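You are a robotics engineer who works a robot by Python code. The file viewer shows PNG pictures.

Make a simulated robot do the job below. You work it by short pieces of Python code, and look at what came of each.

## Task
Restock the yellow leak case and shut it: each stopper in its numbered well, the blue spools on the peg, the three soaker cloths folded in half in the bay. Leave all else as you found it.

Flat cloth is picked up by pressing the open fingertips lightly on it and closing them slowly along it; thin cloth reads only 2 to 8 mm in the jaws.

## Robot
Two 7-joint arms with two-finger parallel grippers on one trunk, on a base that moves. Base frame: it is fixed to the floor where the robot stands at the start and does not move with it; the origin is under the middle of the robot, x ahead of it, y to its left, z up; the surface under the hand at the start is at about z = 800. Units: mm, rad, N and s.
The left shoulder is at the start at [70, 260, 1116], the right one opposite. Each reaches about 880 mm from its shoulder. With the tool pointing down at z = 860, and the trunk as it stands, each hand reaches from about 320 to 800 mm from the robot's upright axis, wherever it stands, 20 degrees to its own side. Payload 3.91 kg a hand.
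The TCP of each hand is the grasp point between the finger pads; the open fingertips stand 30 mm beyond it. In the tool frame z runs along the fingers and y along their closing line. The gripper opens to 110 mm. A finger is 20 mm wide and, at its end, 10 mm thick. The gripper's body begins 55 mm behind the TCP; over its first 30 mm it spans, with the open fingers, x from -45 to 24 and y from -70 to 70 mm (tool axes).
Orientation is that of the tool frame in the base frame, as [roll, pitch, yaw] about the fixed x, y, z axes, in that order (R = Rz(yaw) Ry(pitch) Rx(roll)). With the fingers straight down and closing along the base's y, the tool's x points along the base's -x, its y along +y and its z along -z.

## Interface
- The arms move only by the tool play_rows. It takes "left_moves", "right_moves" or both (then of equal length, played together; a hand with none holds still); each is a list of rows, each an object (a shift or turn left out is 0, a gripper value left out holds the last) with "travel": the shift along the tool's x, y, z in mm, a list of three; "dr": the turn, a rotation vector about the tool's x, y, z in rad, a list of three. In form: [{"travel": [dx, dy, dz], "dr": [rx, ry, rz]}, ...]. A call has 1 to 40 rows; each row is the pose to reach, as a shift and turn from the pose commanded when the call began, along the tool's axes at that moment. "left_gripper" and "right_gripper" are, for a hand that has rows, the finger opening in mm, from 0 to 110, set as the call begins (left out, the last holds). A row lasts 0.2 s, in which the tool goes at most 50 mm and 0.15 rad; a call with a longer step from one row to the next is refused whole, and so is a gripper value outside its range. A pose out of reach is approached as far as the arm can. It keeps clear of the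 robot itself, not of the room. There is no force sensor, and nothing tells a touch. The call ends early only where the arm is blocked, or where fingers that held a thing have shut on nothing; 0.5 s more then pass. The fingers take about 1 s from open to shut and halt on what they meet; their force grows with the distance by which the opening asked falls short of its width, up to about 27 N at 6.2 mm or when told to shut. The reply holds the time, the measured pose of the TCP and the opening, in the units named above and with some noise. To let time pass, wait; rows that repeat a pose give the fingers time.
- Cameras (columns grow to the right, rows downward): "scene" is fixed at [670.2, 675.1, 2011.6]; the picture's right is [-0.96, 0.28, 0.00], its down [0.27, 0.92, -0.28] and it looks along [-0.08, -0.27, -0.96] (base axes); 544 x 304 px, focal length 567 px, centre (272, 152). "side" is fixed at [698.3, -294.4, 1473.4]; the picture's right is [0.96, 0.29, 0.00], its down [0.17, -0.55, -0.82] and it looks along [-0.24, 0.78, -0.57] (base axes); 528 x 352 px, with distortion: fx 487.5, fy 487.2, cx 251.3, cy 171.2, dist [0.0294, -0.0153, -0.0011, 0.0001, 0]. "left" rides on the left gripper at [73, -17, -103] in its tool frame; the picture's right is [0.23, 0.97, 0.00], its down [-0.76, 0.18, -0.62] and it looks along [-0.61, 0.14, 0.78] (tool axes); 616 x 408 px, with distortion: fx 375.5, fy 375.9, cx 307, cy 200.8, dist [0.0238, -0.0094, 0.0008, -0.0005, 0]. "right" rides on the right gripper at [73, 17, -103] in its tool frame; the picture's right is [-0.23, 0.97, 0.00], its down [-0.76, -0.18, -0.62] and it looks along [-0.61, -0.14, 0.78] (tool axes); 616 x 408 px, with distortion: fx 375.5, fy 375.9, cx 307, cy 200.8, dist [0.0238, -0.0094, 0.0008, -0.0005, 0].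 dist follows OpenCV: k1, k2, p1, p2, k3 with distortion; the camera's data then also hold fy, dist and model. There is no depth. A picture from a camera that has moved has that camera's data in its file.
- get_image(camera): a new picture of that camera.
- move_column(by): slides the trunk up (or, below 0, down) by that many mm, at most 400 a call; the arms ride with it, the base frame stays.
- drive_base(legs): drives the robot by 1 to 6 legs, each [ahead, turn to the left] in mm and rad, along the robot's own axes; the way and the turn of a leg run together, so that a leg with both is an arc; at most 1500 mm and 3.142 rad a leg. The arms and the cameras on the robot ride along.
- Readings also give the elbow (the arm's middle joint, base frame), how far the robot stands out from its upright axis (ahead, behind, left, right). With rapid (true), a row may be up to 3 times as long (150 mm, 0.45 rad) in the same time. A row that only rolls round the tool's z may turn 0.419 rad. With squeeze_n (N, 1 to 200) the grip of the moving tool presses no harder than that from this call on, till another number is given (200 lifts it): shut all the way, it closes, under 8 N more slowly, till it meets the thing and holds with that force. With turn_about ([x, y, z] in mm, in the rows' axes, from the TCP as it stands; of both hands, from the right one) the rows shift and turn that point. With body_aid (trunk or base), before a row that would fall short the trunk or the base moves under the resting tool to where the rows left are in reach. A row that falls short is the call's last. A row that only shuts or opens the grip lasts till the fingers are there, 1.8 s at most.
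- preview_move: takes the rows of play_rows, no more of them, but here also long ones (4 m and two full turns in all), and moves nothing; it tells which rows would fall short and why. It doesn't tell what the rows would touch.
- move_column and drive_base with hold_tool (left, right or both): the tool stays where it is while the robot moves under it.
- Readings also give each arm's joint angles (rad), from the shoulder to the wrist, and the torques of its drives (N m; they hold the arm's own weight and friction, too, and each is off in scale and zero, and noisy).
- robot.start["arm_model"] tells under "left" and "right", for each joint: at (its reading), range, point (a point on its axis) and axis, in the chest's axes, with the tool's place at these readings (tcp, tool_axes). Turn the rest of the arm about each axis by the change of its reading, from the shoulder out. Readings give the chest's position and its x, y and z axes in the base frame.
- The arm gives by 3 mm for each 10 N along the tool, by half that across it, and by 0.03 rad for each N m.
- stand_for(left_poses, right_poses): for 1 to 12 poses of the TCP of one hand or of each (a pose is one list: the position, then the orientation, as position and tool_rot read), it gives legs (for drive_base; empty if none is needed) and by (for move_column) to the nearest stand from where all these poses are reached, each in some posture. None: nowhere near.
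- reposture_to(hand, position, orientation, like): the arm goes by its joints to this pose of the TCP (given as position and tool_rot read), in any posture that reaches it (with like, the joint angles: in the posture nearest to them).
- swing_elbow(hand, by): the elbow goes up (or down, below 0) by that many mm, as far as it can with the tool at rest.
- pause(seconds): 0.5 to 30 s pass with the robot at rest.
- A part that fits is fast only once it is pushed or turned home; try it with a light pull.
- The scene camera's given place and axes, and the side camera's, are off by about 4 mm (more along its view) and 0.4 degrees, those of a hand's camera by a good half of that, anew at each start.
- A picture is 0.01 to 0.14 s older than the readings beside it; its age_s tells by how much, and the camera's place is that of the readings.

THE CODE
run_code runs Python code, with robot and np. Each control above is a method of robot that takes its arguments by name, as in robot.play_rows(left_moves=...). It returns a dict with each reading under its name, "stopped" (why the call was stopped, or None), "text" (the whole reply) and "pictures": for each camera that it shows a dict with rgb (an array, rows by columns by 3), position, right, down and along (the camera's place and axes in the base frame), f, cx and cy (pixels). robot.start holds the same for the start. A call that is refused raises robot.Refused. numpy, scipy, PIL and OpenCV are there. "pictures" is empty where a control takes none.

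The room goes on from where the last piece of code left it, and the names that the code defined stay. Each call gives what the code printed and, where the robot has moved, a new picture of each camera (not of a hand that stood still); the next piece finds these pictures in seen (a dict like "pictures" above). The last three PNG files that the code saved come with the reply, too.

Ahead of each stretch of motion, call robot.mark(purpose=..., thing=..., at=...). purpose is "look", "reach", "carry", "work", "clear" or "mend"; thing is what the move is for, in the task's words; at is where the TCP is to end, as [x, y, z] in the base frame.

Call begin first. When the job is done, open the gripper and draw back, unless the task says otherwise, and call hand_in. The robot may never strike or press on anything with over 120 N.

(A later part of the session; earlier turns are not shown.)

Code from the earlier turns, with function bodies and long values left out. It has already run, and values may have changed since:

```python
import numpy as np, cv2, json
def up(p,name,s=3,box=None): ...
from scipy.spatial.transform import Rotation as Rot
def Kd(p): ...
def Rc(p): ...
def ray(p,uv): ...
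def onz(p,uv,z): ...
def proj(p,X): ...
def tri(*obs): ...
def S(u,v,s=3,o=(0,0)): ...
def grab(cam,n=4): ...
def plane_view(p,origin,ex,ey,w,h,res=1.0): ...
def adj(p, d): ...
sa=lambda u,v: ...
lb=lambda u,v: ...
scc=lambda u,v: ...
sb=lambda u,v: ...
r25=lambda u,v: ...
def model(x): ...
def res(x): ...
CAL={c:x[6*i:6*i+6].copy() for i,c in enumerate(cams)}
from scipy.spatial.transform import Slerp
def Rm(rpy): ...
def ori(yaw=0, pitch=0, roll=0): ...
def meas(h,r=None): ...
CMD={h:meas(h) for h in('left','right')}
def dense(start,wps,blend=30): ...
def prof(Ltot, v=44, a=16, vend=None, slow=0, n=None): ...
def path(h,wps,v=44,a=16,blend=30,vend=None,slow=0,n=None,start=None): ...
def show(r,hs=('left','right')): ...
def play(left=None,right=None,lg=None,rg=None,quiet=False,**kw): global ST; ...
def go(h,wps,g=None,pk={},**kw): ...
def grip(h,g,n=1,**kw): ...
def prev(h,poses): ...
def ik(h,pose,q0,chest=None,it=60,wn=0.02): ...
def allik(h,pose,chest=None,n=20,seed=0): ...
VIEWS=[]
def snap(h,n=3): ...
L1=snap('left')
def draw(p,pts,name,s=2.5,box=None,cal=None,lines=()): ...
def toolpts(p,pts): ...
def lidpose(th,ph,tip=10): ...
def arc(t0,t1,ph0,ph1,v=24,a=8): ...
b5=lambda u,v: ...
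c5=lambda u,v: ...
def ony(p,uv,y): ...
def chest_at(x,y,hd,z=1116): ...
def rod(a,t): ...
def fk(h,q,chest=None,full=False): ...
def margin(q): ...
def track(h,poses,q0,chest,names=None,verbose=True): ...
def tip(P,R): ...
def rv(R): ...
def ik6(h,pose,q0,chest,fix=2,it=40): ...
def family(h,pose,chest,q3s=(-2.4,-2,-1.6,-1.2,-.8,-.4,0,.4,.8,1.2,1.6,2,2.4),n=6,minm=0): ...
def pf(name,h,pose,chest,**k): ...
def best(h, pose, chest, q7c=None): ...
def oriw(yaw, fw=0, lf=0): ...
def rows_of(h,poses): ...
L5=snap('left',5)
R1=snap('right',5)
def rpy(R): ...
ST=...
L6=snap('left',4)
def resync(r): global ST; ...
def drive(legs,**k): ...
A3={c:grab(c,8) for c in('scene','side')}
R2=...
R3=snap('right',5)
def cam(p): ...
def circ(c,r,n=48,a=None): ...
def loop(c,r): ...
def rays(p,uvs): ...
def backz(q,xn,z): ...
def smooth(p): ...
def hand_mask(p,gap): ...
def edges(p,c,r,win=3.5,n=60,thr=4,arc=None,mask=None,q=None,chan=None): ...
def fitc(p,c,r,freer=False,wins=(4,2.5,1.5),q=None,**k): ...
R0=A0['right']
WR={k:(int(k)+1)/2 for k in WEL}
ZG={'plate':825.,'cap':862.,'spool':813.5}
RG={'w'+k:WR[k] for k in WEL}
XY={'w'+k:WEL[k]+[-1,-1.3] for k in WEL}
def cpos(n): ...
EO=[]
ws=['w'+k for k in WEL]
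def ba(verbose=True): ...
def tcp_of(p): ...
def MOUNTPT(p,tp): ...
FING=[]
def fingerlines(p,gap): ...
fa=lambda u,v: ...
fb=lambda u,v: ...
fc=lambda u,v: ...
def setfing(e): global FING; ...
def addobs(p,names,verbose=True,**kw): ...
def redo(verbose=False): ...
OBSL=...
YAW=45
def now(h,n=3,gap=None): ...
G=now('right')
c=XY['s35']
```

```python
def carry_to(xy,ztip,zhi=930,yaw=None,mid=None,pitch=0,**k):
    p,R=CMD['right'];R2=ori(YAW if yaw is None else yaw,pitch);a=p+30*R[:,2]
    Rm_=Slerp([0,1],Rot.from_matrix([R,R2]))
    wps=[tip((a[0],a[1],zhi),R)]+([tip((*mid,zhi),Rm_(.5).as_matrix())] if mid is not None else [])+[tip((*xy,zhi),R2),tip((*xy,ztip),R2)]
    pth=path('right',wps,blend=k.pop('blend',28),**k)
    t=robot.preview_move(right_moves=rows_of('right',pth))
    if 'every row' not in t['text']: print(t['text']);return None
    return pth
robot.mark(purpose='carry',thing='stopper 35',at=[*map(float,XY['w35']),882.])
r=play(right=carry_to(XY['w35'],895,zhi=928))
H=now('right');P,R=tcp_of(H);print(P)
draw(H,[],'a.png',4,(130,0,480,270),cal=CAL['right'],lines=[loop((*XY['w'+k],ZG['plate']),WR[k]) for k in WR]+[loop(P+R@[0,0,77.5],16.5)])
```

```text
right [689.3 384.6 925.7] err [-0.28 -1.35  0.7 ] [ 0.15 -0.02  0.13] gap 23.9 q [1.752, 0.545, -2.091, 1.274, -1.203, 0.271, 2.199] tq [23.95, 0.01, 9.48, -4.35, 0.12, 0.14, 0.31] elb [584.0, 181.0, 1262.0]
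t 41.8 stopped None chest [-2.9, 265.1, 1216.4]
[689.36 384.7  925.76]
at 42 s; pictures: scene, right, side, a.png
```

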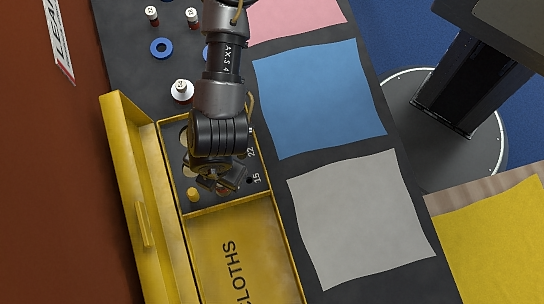

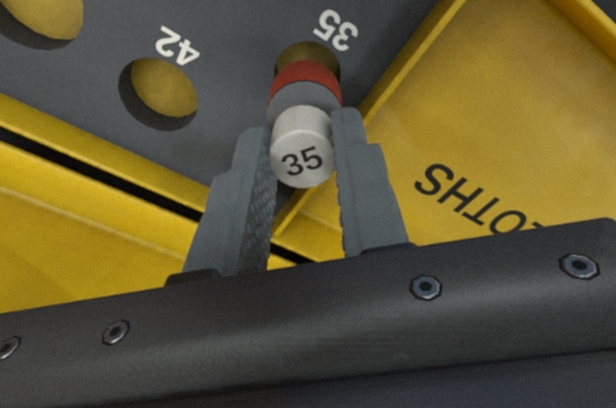

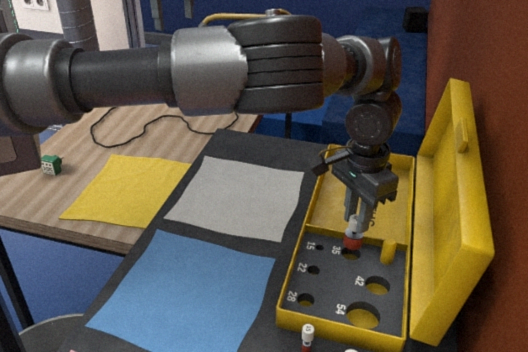

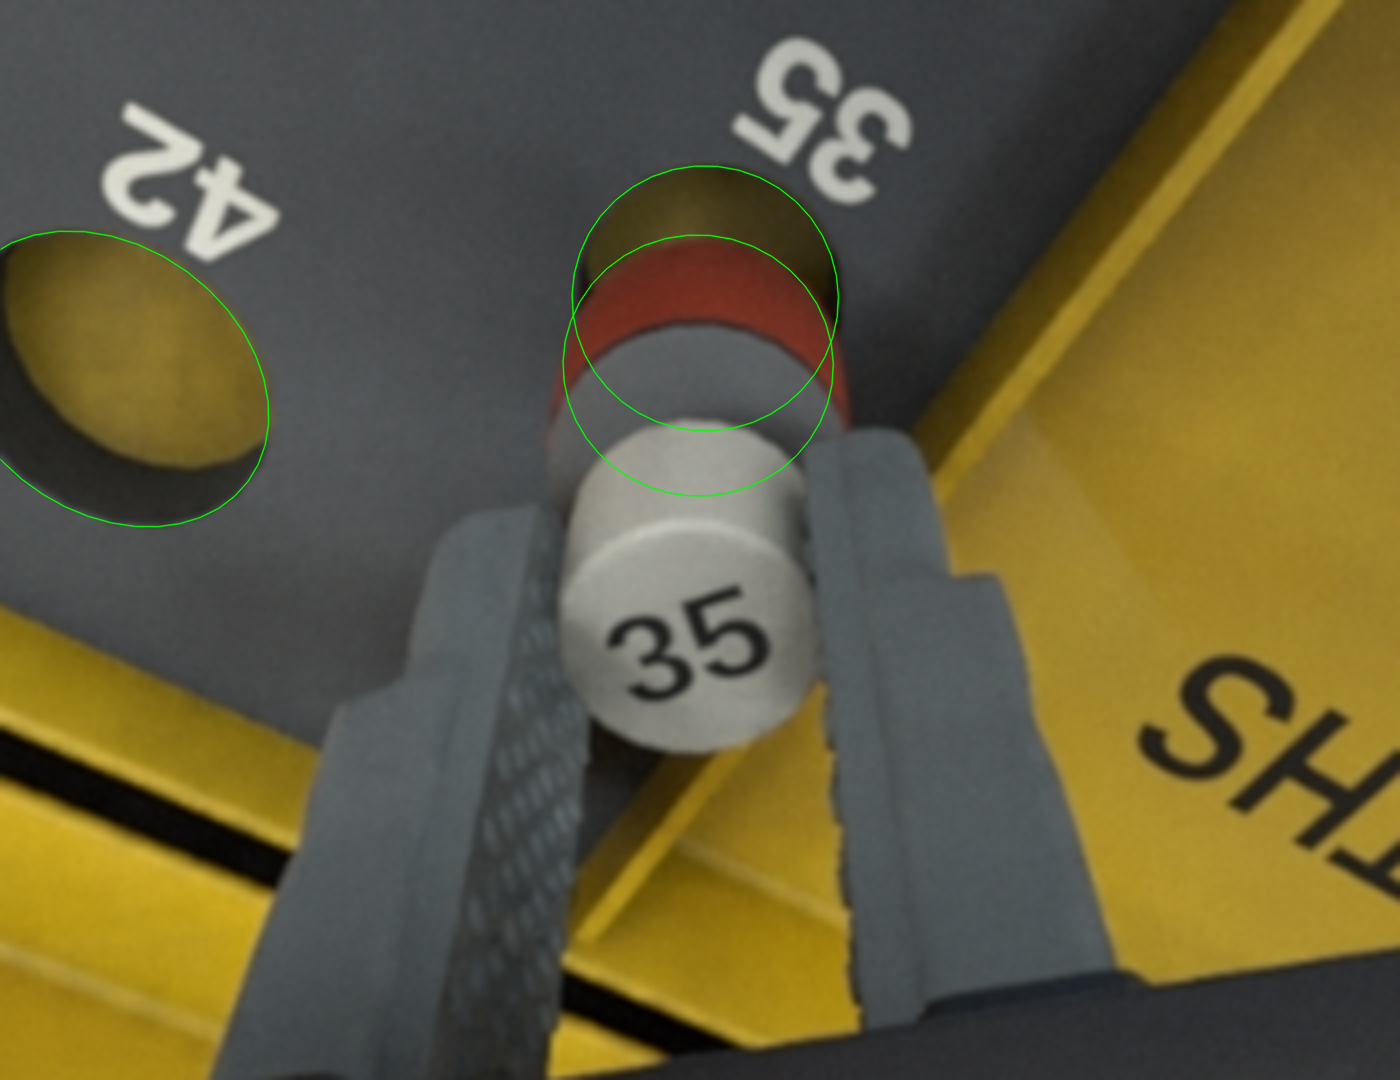

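```python
def plug_fit(p,n,zt=77.5,r=None):
    P,R=tcp_of(p);c=P+R@[0,0,zt];r=r or (int(n)-2)/2
    f=fitc(p,c,r,False,arc=(-70,70),n=40,chan=[1,-1,0],mask=np.zeros_like(p['mask']),wins=(4,2))
    f2=fitc(p,c,r,True,arc=(-80,80),n=40,chan=[1,-1,0],mask=np.zeros_like(p['mask']),wins=(4,2))
    o=R.T@(f[0]-P);print('plug in tool',o,len(f[2]),round(f[3],2),'free r',round(f2[1],2),R.T@(f2[0]-P));return o
def well_fit(p,n,arc=(-75,75)):
    f=fitc(p,(*XY['w'+n],ZG['plate']),WR[n],False,arc=arc,n=40,wins=(3,2))
    print('well',n,f[0],'d',f[0][:2]-XY['w'+n],len(f[2]),round(f[3],2));return f[0][:2]
o=plug_fit(H,'35');w=well_fit(H,'35');well_fit(H,'42',None)
def aim(w,o,z,yaw=None):
    R=ori(YAW if yaw is None else yaw);t=np.array([w[0],w[1],z])-R@np.array([o[0],o[1],0]);return tip(t,R)
r=go('right',[aim(w,o,875)],v=14,a=8)
H2=now('right',2);P,R=tcp_of(H2);print('plug-well',(P+R@o)[:2]-w,(P+R@o)[2])
up(H2,'a.png',6,(230,20,390,160))
```

```text
plug in tool [-0.7   0.36 77.5 ] 40 0.15 free r 16.75 [-0.98  0.27 77.5 ]
well 35 [689.05 386.27 823.69] d [-0.52  0.31] 40 0.18
well 42 [743.21 322.05 823.69] d [-0.37  0.25] 39 0.25
right [689.2 384.1 905.8] err [ 0.39 -1.42  0.8 ] [ 0.15 -0.02  0.13] gap 23.9 q [1.712, 0.543, -2.089, 1.26, -1.176, 0.248, 2.196] tq [23.26, -0.67, 8.74, -4.57, 0.31, 0.28, 0.26] elb [585.0, 183.0, 1249.0]
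t 42.9 stopped None chest [-2.9, 264.9, 1216.4]
plug-well [ 0.56 -1.11] 828.3008464698217
at 43 s; pictures: scene, right, side, a.png
```

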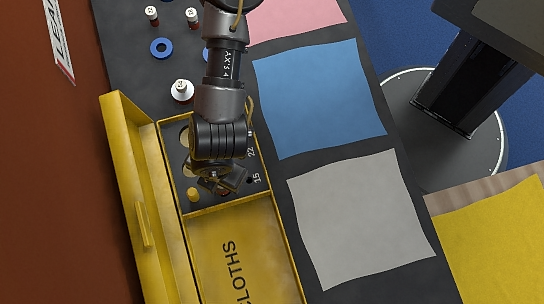

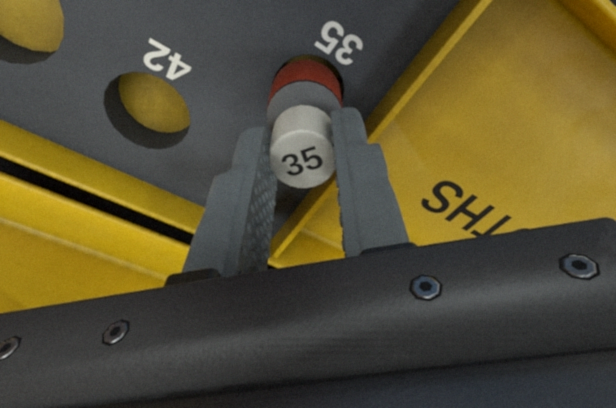

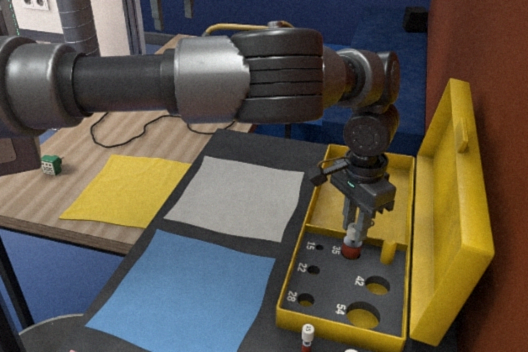

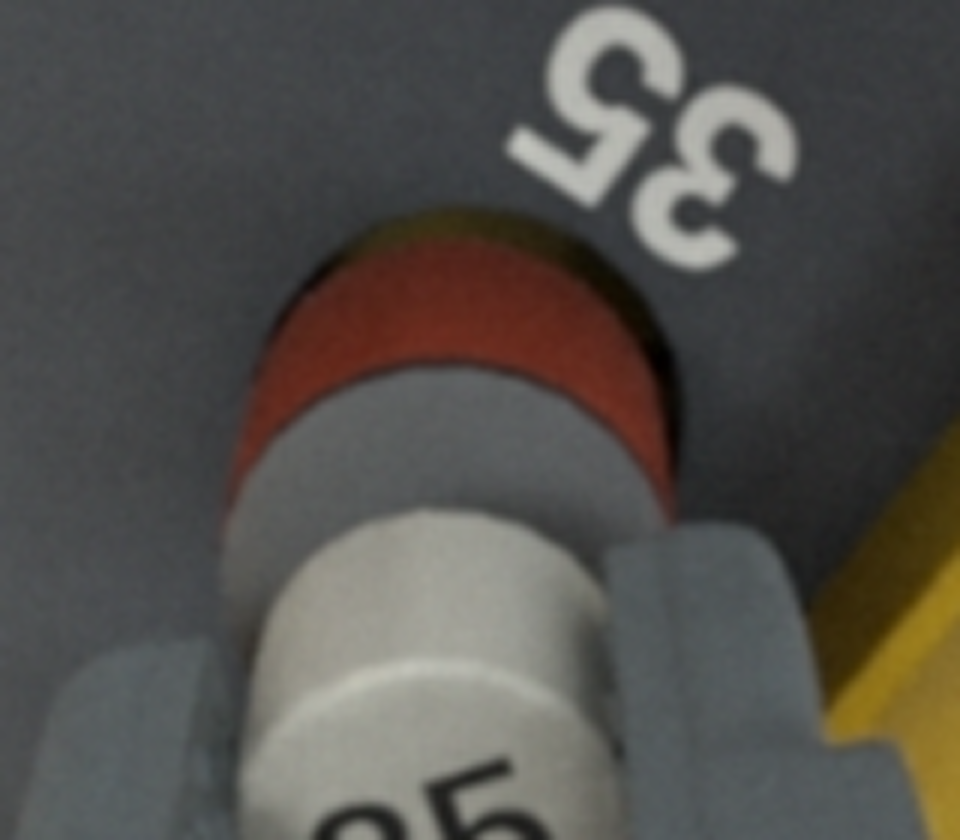

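```python
for z in(801,803,805,807):
    f=fitc(H,(*well_fit(H,'42',None),z),21.5,False,arc=(125,235),n=30,wins=(3,2));print(z,f[0],f[3])
```

```text
well 42 [743.21 322.05 823.69] d [-0.37  0.25] 39 0.25
801 [745.02 321.68 801.  ] 0.13140107600216083
well 42 [743.21 322.05 823.69] d [-0.37  0.25] 39 0.25
803 [743.75 321.96 803.  ] 0.13685277373542565
well 42 [743.21 322.05 823.69] d [-0.37  0.25] 39 0.25
805 [742.48 322.24 805.  ] 0.1512906741548274
well 42 [743.21 322.05 823.69] d [-0.37  0.25] 39 0.25
807 [741.21 322.52 807.  ] 0.1833737606285274
at 43 s; pictures: none, as the robot has not moved
```

```python
wc=w+np.array([-.5,1.2])
r=go('right',[aim(wc,o,872),aim(wc,o,851)],v=9,a=6,blend=1)
H3=now('right',2);P,R=tcp_of(H3);print('plug-well',(P+R@o)[:2]-w,(P+R@o)[2])
up(H3,'a.png',6,(230,20,390,200))
```

```text
right [689.  385.5 882.5] err [ 0.69 -1.22  1.5 ] [ 0.15 -0.02  0.13] gap 23.9 q [1.665, 0.531, -2.089, 1.229, -1.148, 0.23, 2.187] tq [23.49, -0.11, 8.68, -4.36, 0.16, 0.23, 0.28] elb [585.0, 188.0, 1233.0]
t 44.0 stopped None chest [-2.8, 264.9, 1216.5]
plug-well [0.3  0.29] 805.1223924334774
at 44 s; pictures: scene, right, side, a.png
```

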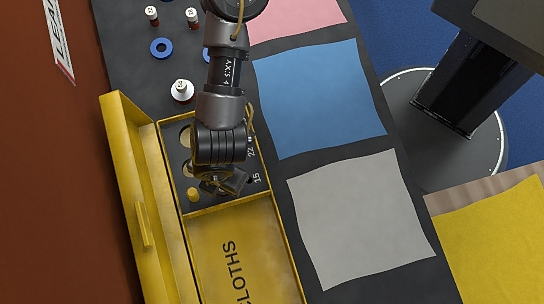

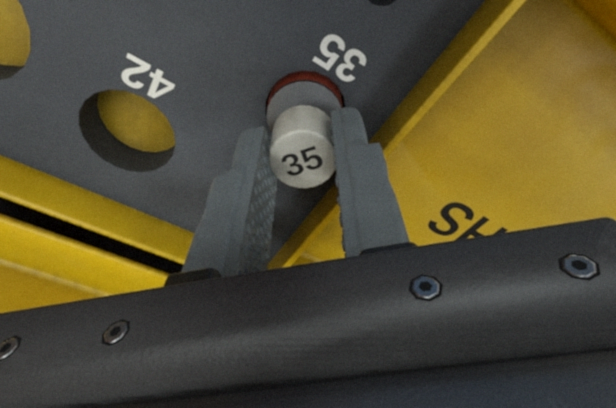

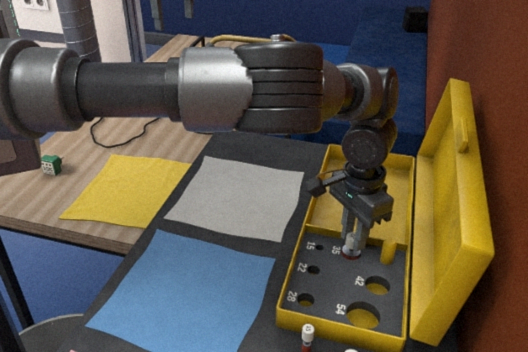

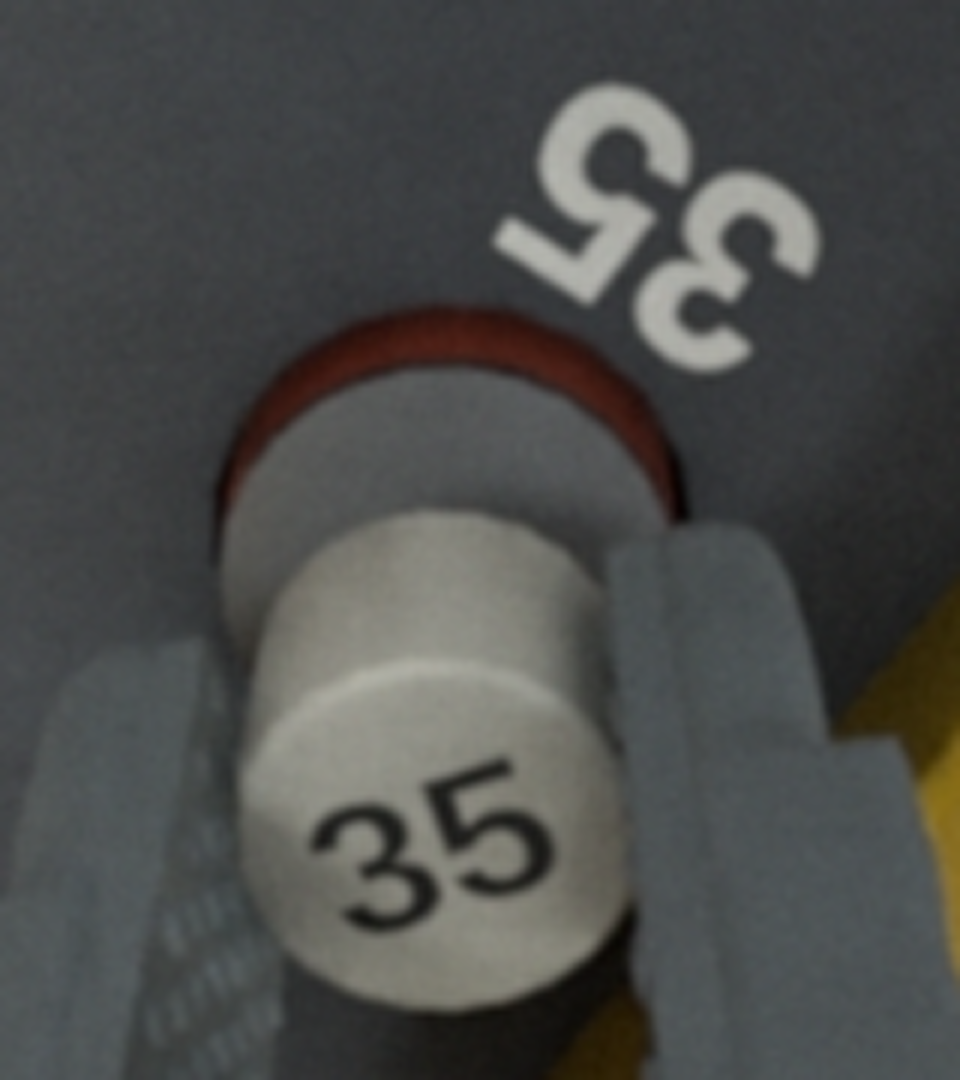

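```python
def leave_to(xy,ztip,g,thing,nxt,zhi=900,yaw=None,zend=847,mid=None):
    robot.mark(purpose='clear',thing=thing,at=[float(v) for v in CMD['right'][0]+[0,0,45]])
    grip('right',g,quiet=True)
    pth=carry_to(xy,ztip,zhi=zhi,yaw=yaw,mid=mid,blend=24)
    if pth is None: return None
    robot.mark(purpose='reach',thing=nxt,at=[float(xy[0]),float(xy[1]),zend+30.])
    return play(right=pth)
def cap_fit(p,n):
    c,r=cpos('s'+n);c[2]=861.6
    f=fitc(p,c,r,False,arc=(85,275),n=40,wins=(4,2));P,R=tcp_of(p)
    print('cap',n,f[0],'d',f[0][:2]-c[:2],len(f[2]),round(f[3],2),'track err',P-CMD['right'][0]);return f[0][:2],P-CMD['right'][0]
r=leave_to(XY['s15'],876,44,'stopper 35','stopper 15')
V=now('right');c,e=cap_fit(V,'15')
draw(V,[],'a.png',4,(130,0,480,270),cal=CAL['right'],lines=[loop((*c,861.6),8.25)])
```

```text
right [650.2 169.8 906.4] err [ 0.3  -0.29  0.4 ] [0.06 0.06 0.18] gap 43.9 q [1.848, 1.122, -2.147, 1.819, -1.227, 0.038, 2.128] tq [14.24, -3.44, 10.27, -3.36, 0.21, 0.25, 0.33] elb [565.0, -35.0, 1251.0]
t 47.6 stopped None chest [-2.9, 264.7, 1215.4]
cap 15 [649.11 170.2  861.6 ] d [-0.8   0.12] 40 0.09 track err [ 0.45 -0.25  0.46]
at 48 s; pictures: scene, right, side, a.png
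```

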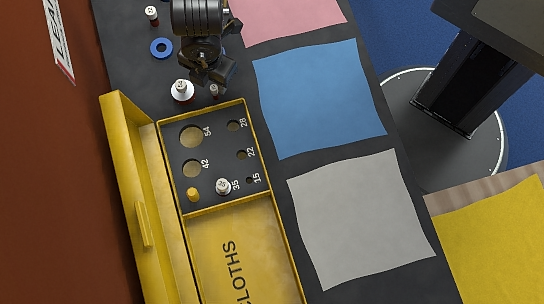

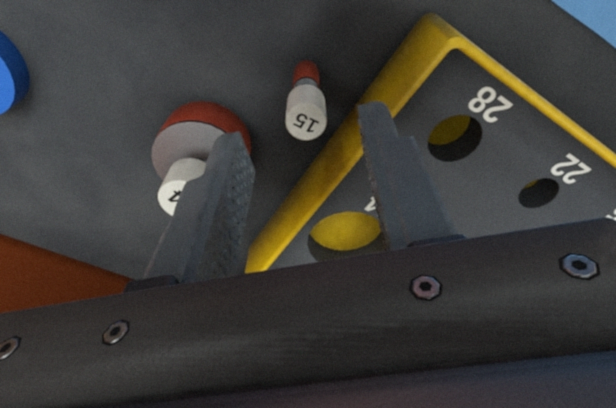

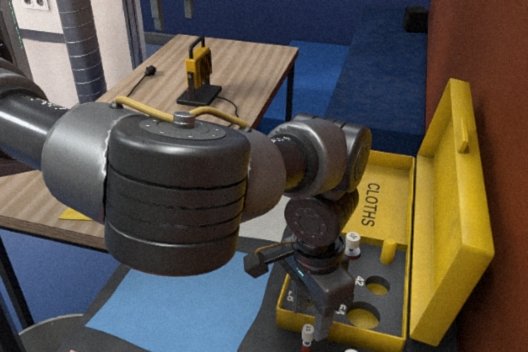

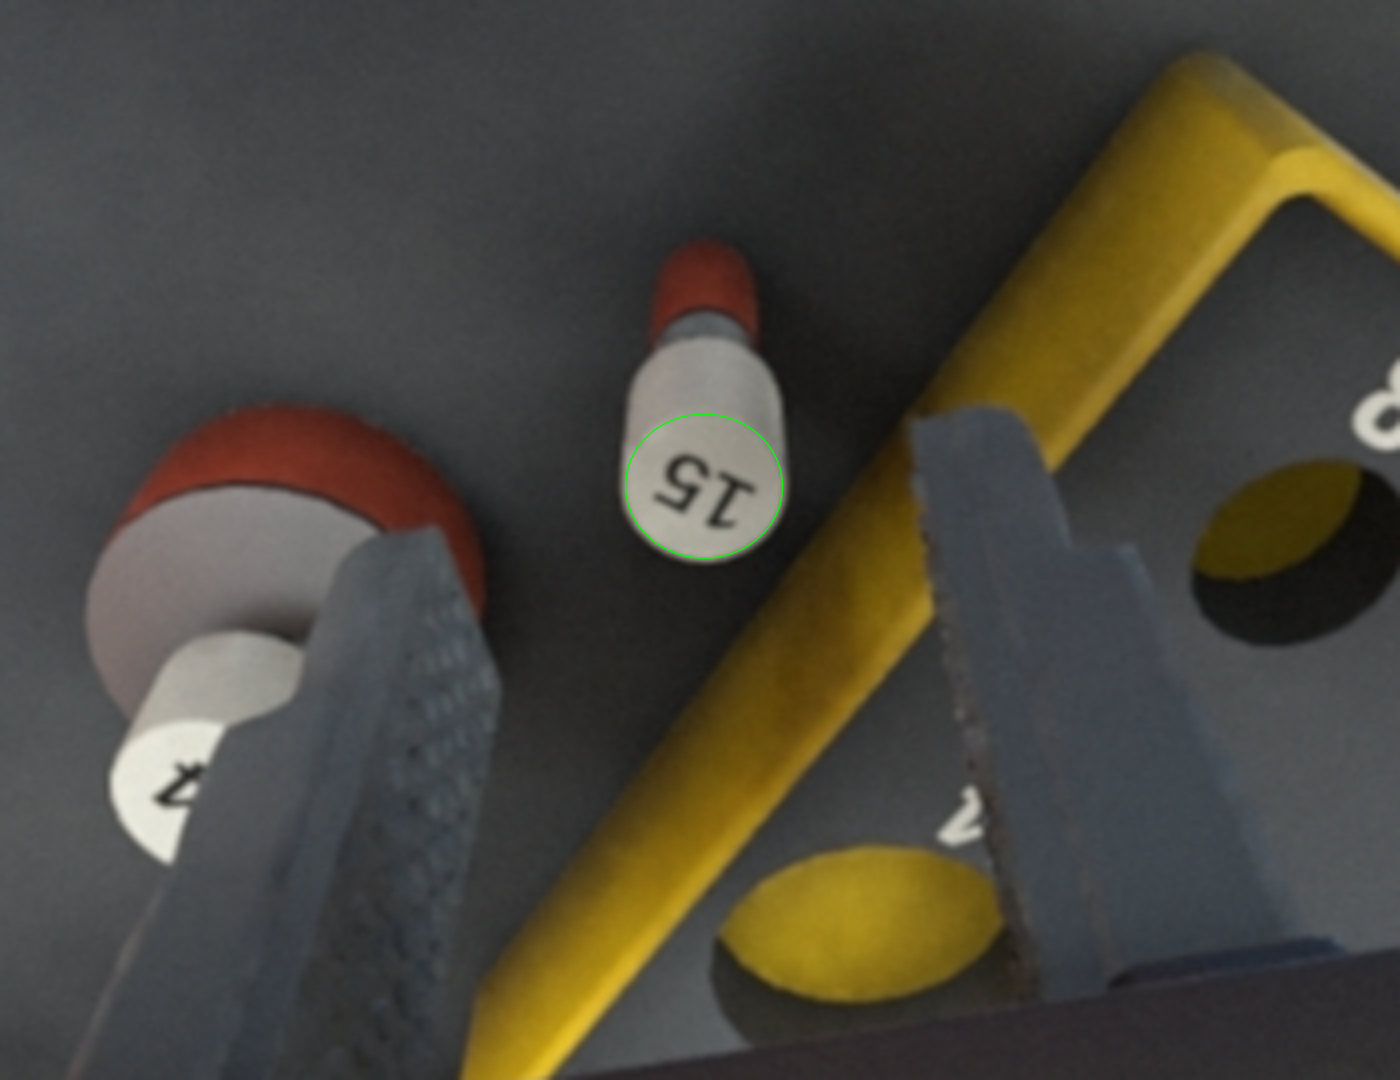

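```python
def take(n,c,e,ztip=847):
    e=np.array(e)*[.7,.7,0]
    go('right',[aim(c-e[:2],(0,.33),ztip)],v=18,a=10,pk=dict(quiet=True))
    r=grip('right',0,squeeze_n=15);G=now('right',2);P,R=tcp_of(G)
    return r['right_finger_gap'],P[2]-800
def bring(n,zt,comp=(-.3,1.),hover=12,mid=None,zhi=928):
    w=XY['w'+n]+[-.4,.3]+np.array(comp)
    robot.mark(purpose='carry',thing='stopper '+n,at=[float(w[0]),float(w[1]),804+zt])
    pth=carry_to(w,ZG['plate']+hover+zt-30,zhi=zhi,mid=mid,vend=12,slow=8)
    if pth is None: return
    play(right=pth)
    H=now('right');o=plug_fit(H,n,zt);wf=well_fit(H,n);P,R=tcp_of(H);print('plug-well',(P+R@o)[:2]-wf,(P+R@o)[2])
    draw(H,[],'a.png',6,(210,0,410,200),cal=CAL['right'],lines=[loop((*wf,ZG['plate']),WR[n]),loop(P+R@o,(int(n)-2)/2)])
    return H,o,wf
gap,zt=take('15',c,e);print(gap,zt)
if 13<gap<20: H,o,wf=bring('15',zt)
```

```text
right [649.2 168.8 877.3] err [ 0.17 -1.35  0.3 ] [0.06 0.06 0.07] gap 16.4 q [1.772, 1.114, -2.15, 1.791, -1.162, 0.003, 2.112] tq [14.46, -2.51, 9.61, -3.1, 0.17, 0.2, 0.26] elb [568.0, -31.0, 1237.0]
t 50.9 stopped None chest [-2.9, 264.7, 1215.4]
16.4 77.35325593022844
right [630.6 384.6 914. ] err [-0.26 -0.86  0.96] [0.06 0.06 0.07] gap 16.4 q [1.737, 0.592, -2.028, 1.539, -1.21, 0.148, 2.405] tq [22.6, 0.26, 9.77, -3.34, 0.13, 0.07, 0.37] elb [587.0, 165.0, 1257.0]
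t 53.6 stopped None chest [-3.0, 264.8, 1216.4]
plug in tool [-1.97  0.53 77.36] 40 0.17 free r 6.41 [-1.86  0.54 77.36]
well 15 [631.23 384.08 823.69] d [-0.33 -0.08] 40 0.11
plug-well [0.33 2.4 ] 836.7249655965094
at 54 s; pictures: scene, right, side, a.png
```

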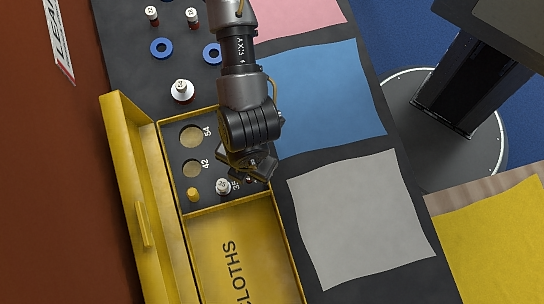

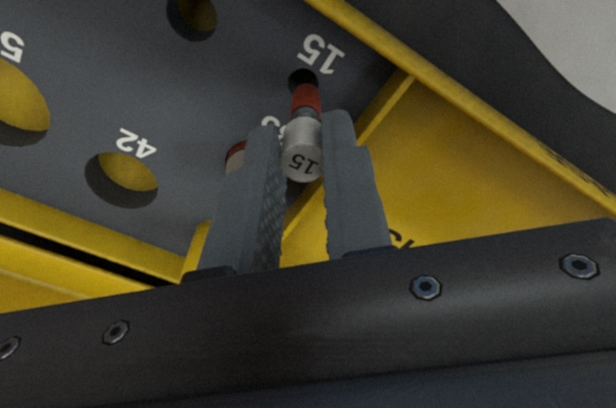

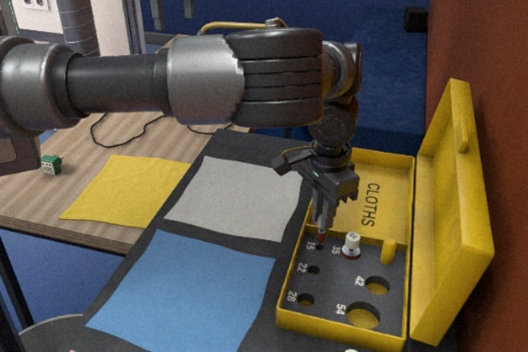

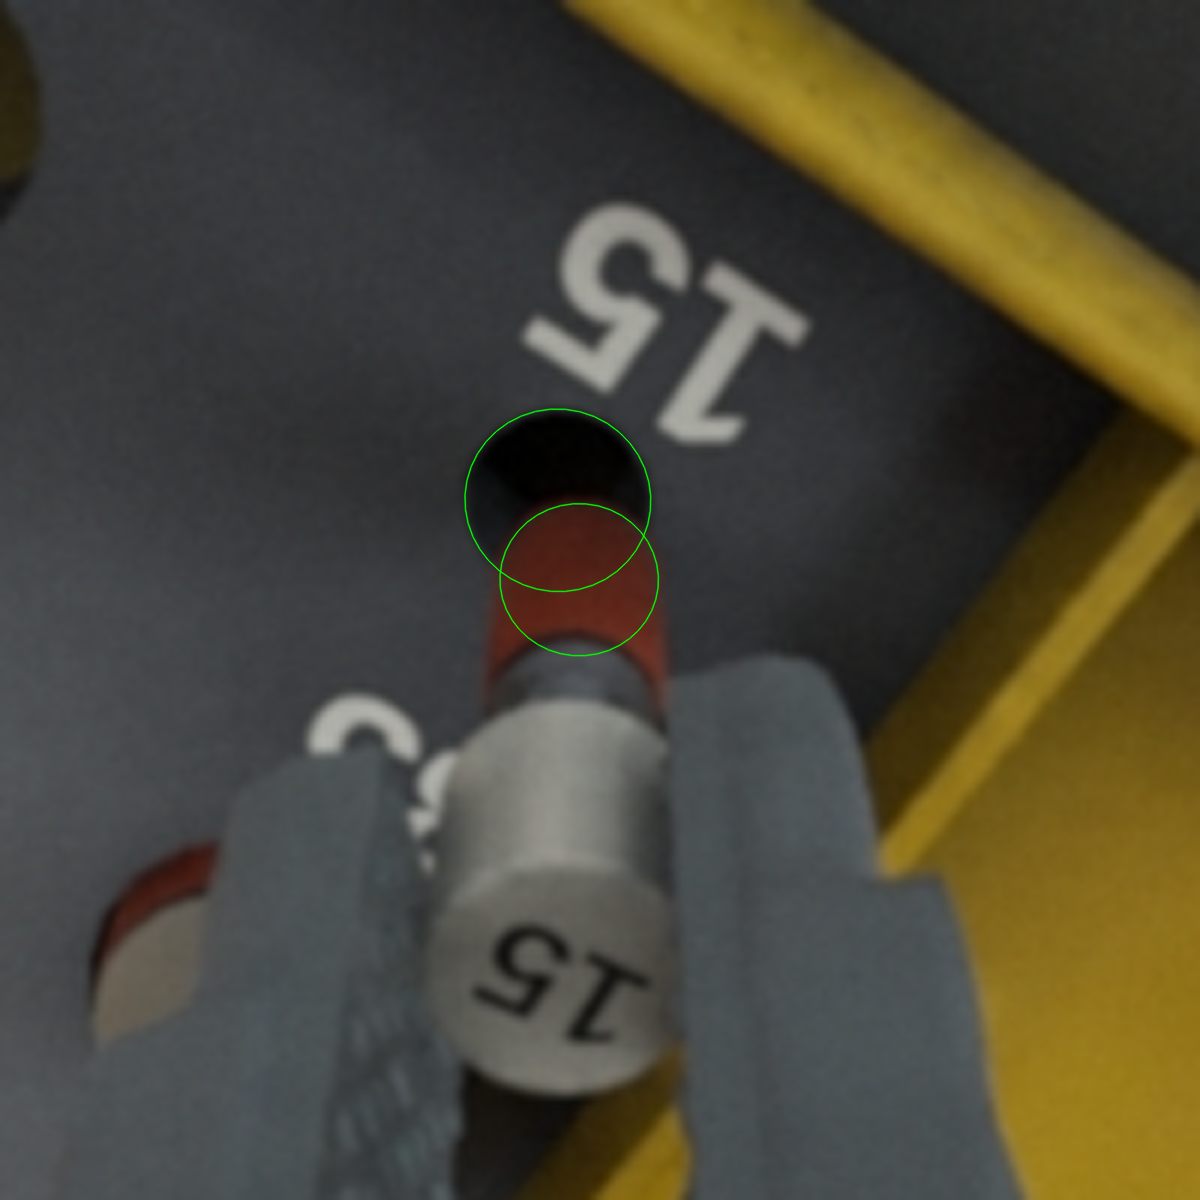

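```python
def insert(n,H,o,wf,zt):
    e=tcp_of(H)[0]-CMD['right'][0];wc=wf-e[:2]-[.25,-.1]
    z1=ZG['plate']+4+zt-30-e[2];z2=804.3+zt-30-1.0
    go('right',[aim(wc,o,z1),aim(wc,o,z2)],v=8,a=6,blend=2)
    H3=now('right',2);P,R=tcp_of(H3);print('plug-well',(P+R@o)[:2]-wf,(P+R@o)[2])
    a=H['rgb'][0:200,210:410];b=H3['rgb'][0:200,210:410];up(np.hstack([a,b]),'a.png',4)
o=np.array([-1.3,.42,zt]);insert('15',H,o,wf,zt)
```

```text
right [630.2 383.  882.4] err [-0.41 -0.84  1.75] [ 0.15 -0.02  0.07] gap 16.4 q [1.691, 0.581, -2.066, 1.52, -1.145, 0.122, 2.4] tq [20.14, -0.35, 8.88, -3.53, 0.21, 0.18, 0.26] elb [588.0, 169.0, 1240.0]
t 55.1 stopped None chest [-3.3, 264.8, 1214.8]
plug-well [-0.19  0.27] 805.049544575774
at 55 s; pictures: scene, right, side, a.png
```

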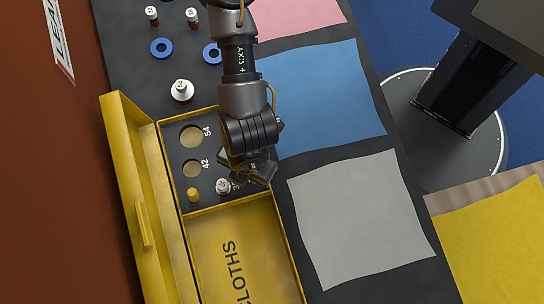

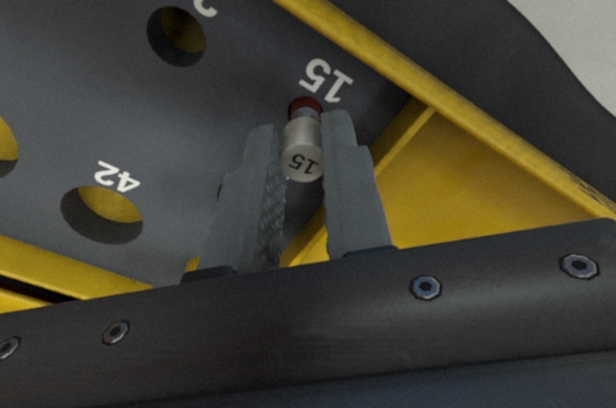

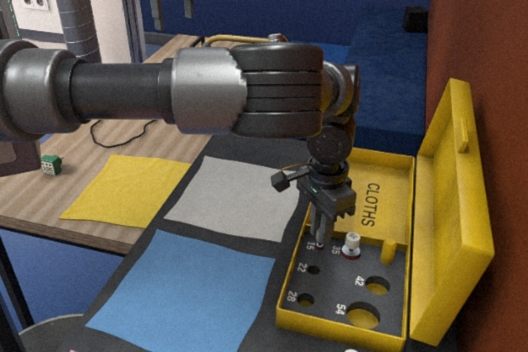

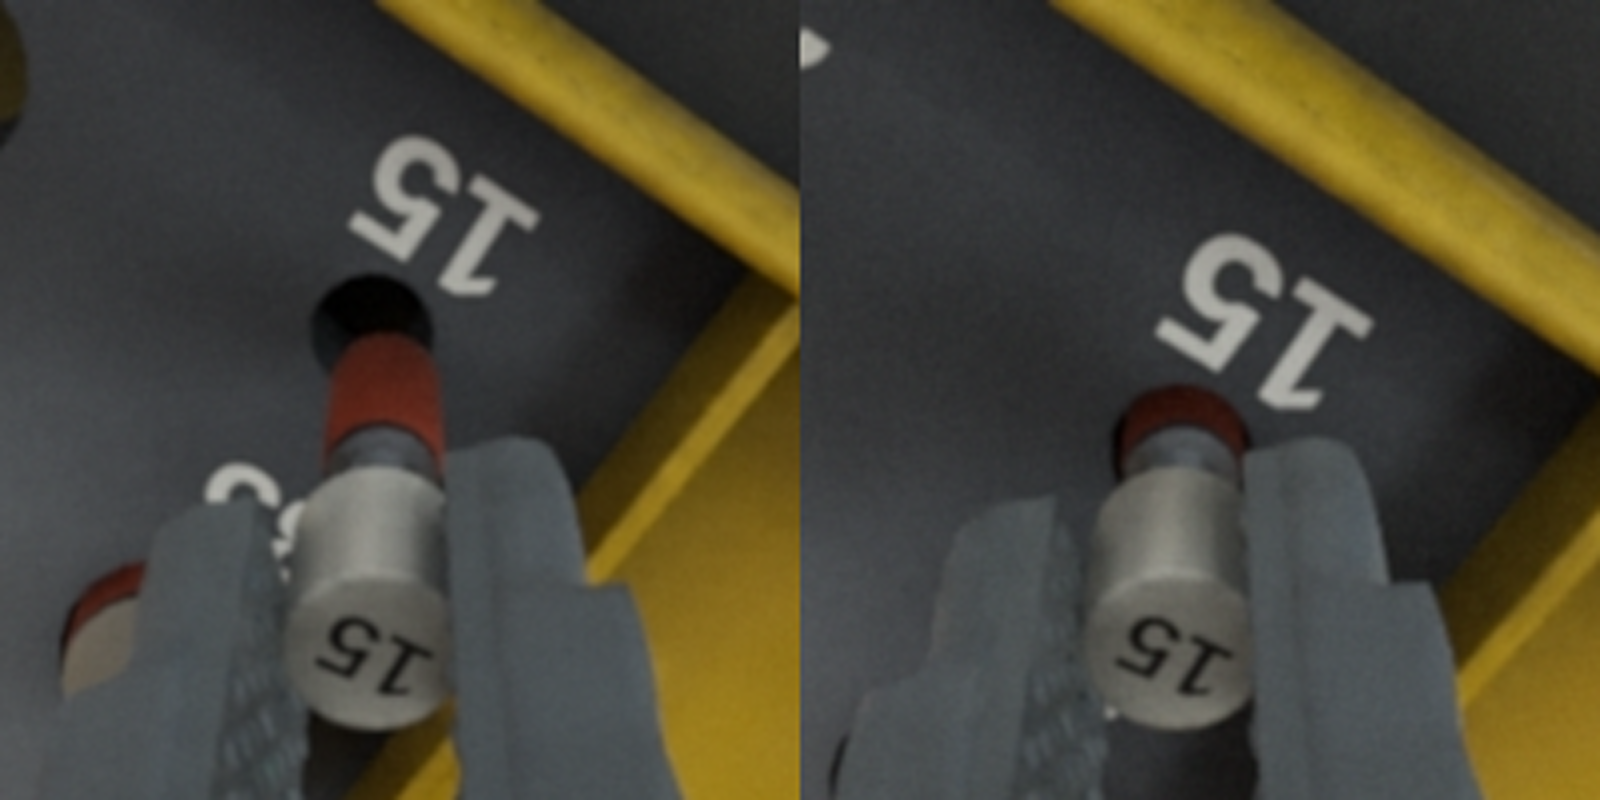

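```python
def insert(n,H,o,wf,zt):
    e=tcp_of(H)[0]-CMD['right'][0];wc=wf-e[:2]-[.1,0]
    z1=ZG['plate']+4+zt-30-e[2];z2=805+zt-30-1.0
    go('right',[aim(wc,o,z1),aim(wc,o,z2)],v=8,a=6,blend=2)
    H3=now('right',2);P,R=tcp_of(H3);print('plug-well',(P+R@o)[:2]-wf,(P+R@o)[2])
    a=H['rgb'][0:200,210:410];b=H3['rgb'][0:200,210:410];up(np.hstack([a,b]),'a.png',4)
r=leave_to(XY['s54'],876,44,'stopper 15','stopper 54')
V=now('right');c,e=cap_fit(V,'54')
if np.linalg.norm(c-XY['s54'])<3:
    gap,zt=take('54',c,np.array([.2,-1.,0])/.7);print(gap,zt)
    P,R=meas('right');print('cap in tool',R.T@(np.r_[c,800]-tcp_of(VIEWS[-1])[0]))
    if 21<gap<27: H,o,wf=bring('54',zt)
```

```text
right [718.3 140.9 906.3] err [ 0.41 -0.59  0.3 ] [0.06 0.06 0.07] gap 44.4 q [1.864, 1.087, -2.225, 1.515, -1.185, 0.159, 1.874] tq [15.65, -4.12, 10.1, -3.4, 0.16, 0.12, 0.34] elb [569.0, -24.0, 1255.0]
t 58.3 stopped None chest [-2.7, 265.0, 1215.5]
cap 54 [716.76 141.84 861.6 ] d [-1.14  0.35] 40 0.09 track err [ 0.45 -0.5   0.38]
right [717.  141.8 877.5] err [ 0.21 -0.81  0.5 ] [0.23 0.06 0.07] gap 24.2 q [1.765, 1.089, -2.168, 1.492, -1.152, 0.124, 1.864] tq [15.32, -2.66, 9.61, -3.93, 0.06, 0.23, 0.38] elb [571.0, -22.0, 1234.0]
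t 60.8 stopped None chest [-2.9, 265.0, 1212.7]
24.2 77.42225182205357
cap in tool [ 0.39  0.09 77.42]
right [725.6 251.1 912.9] err [-0.33 -1.02 -0.21] [ 0.15 -0.02  0.07] gap 24.1 q [1.749, 0.846, -2.073, 1.368, -1.23, 0.19, 1.984] tq [21.0, -0.91, 9.94, -3.8, 0.13, 0.09, 0.33] elb [591.0, 68.0, 1249.0]
t 62.9 stopped None chest [-2.8, 264.9, 1215.6]
plug in tool [-0.54 -0.41 77.42] 40 0.29 free r 26.48 [-1.11 -0.53 77.42]
well 54 [725.89 251.52 823.69] d [-0.74  0.7 ] 37 0.28
plug-well [0.38 0.09] 835.593731735946
at 63 s; pictures: scene, right, side, a.png
```

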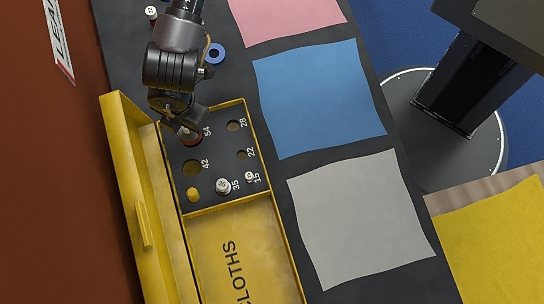

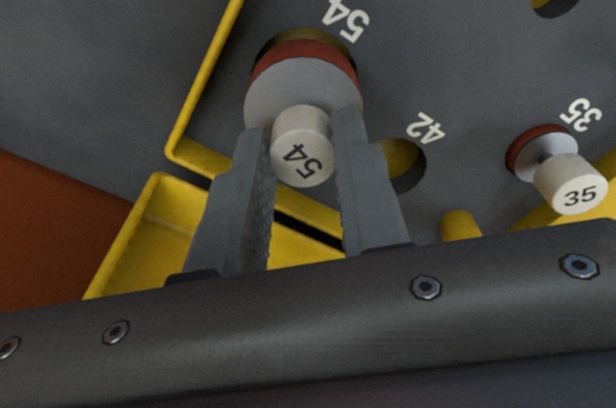

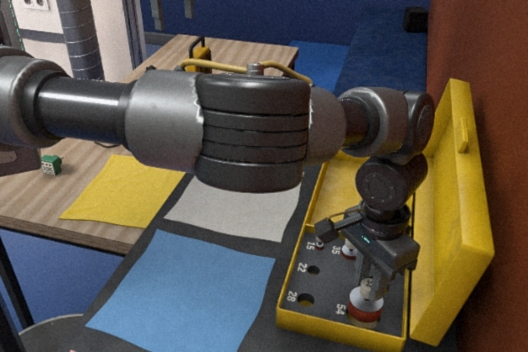

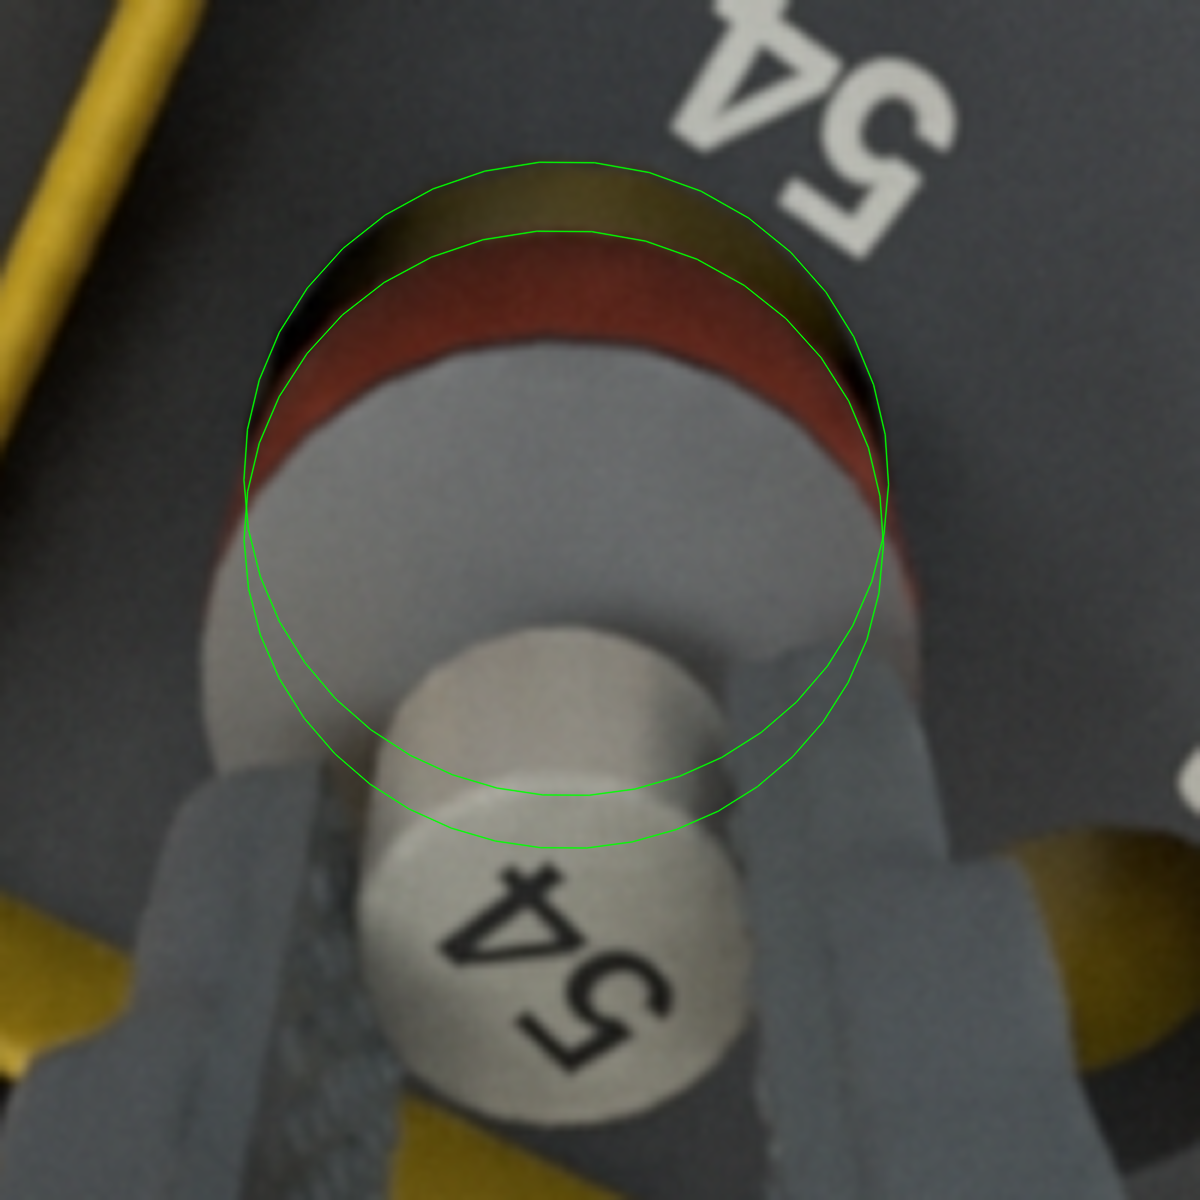

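```python
insert('54',H,np.array([-.2,-.1,zt]),wf,zt)
```

```text
right [725.7 251.8 882.5] err [-0.17 -0.43  1.08] [ 0.15 -0.02  0.07] gap 24.1 q [1.681, 0.836, -2.068, 1.339, -1.178, 0.168, 1.976] tq [19.5, 0.08, 9.13, -3.83, -0.11, 0.04, 0.27] elb [592.0, 73.0, 1231.0]
t 64.3 stopped None chest [-2.8, 264.8, 1215.6]
plug-well [0.17 0.84] 805.2730102347123
at 64 s; pictures: scene, right, side, a.png
```

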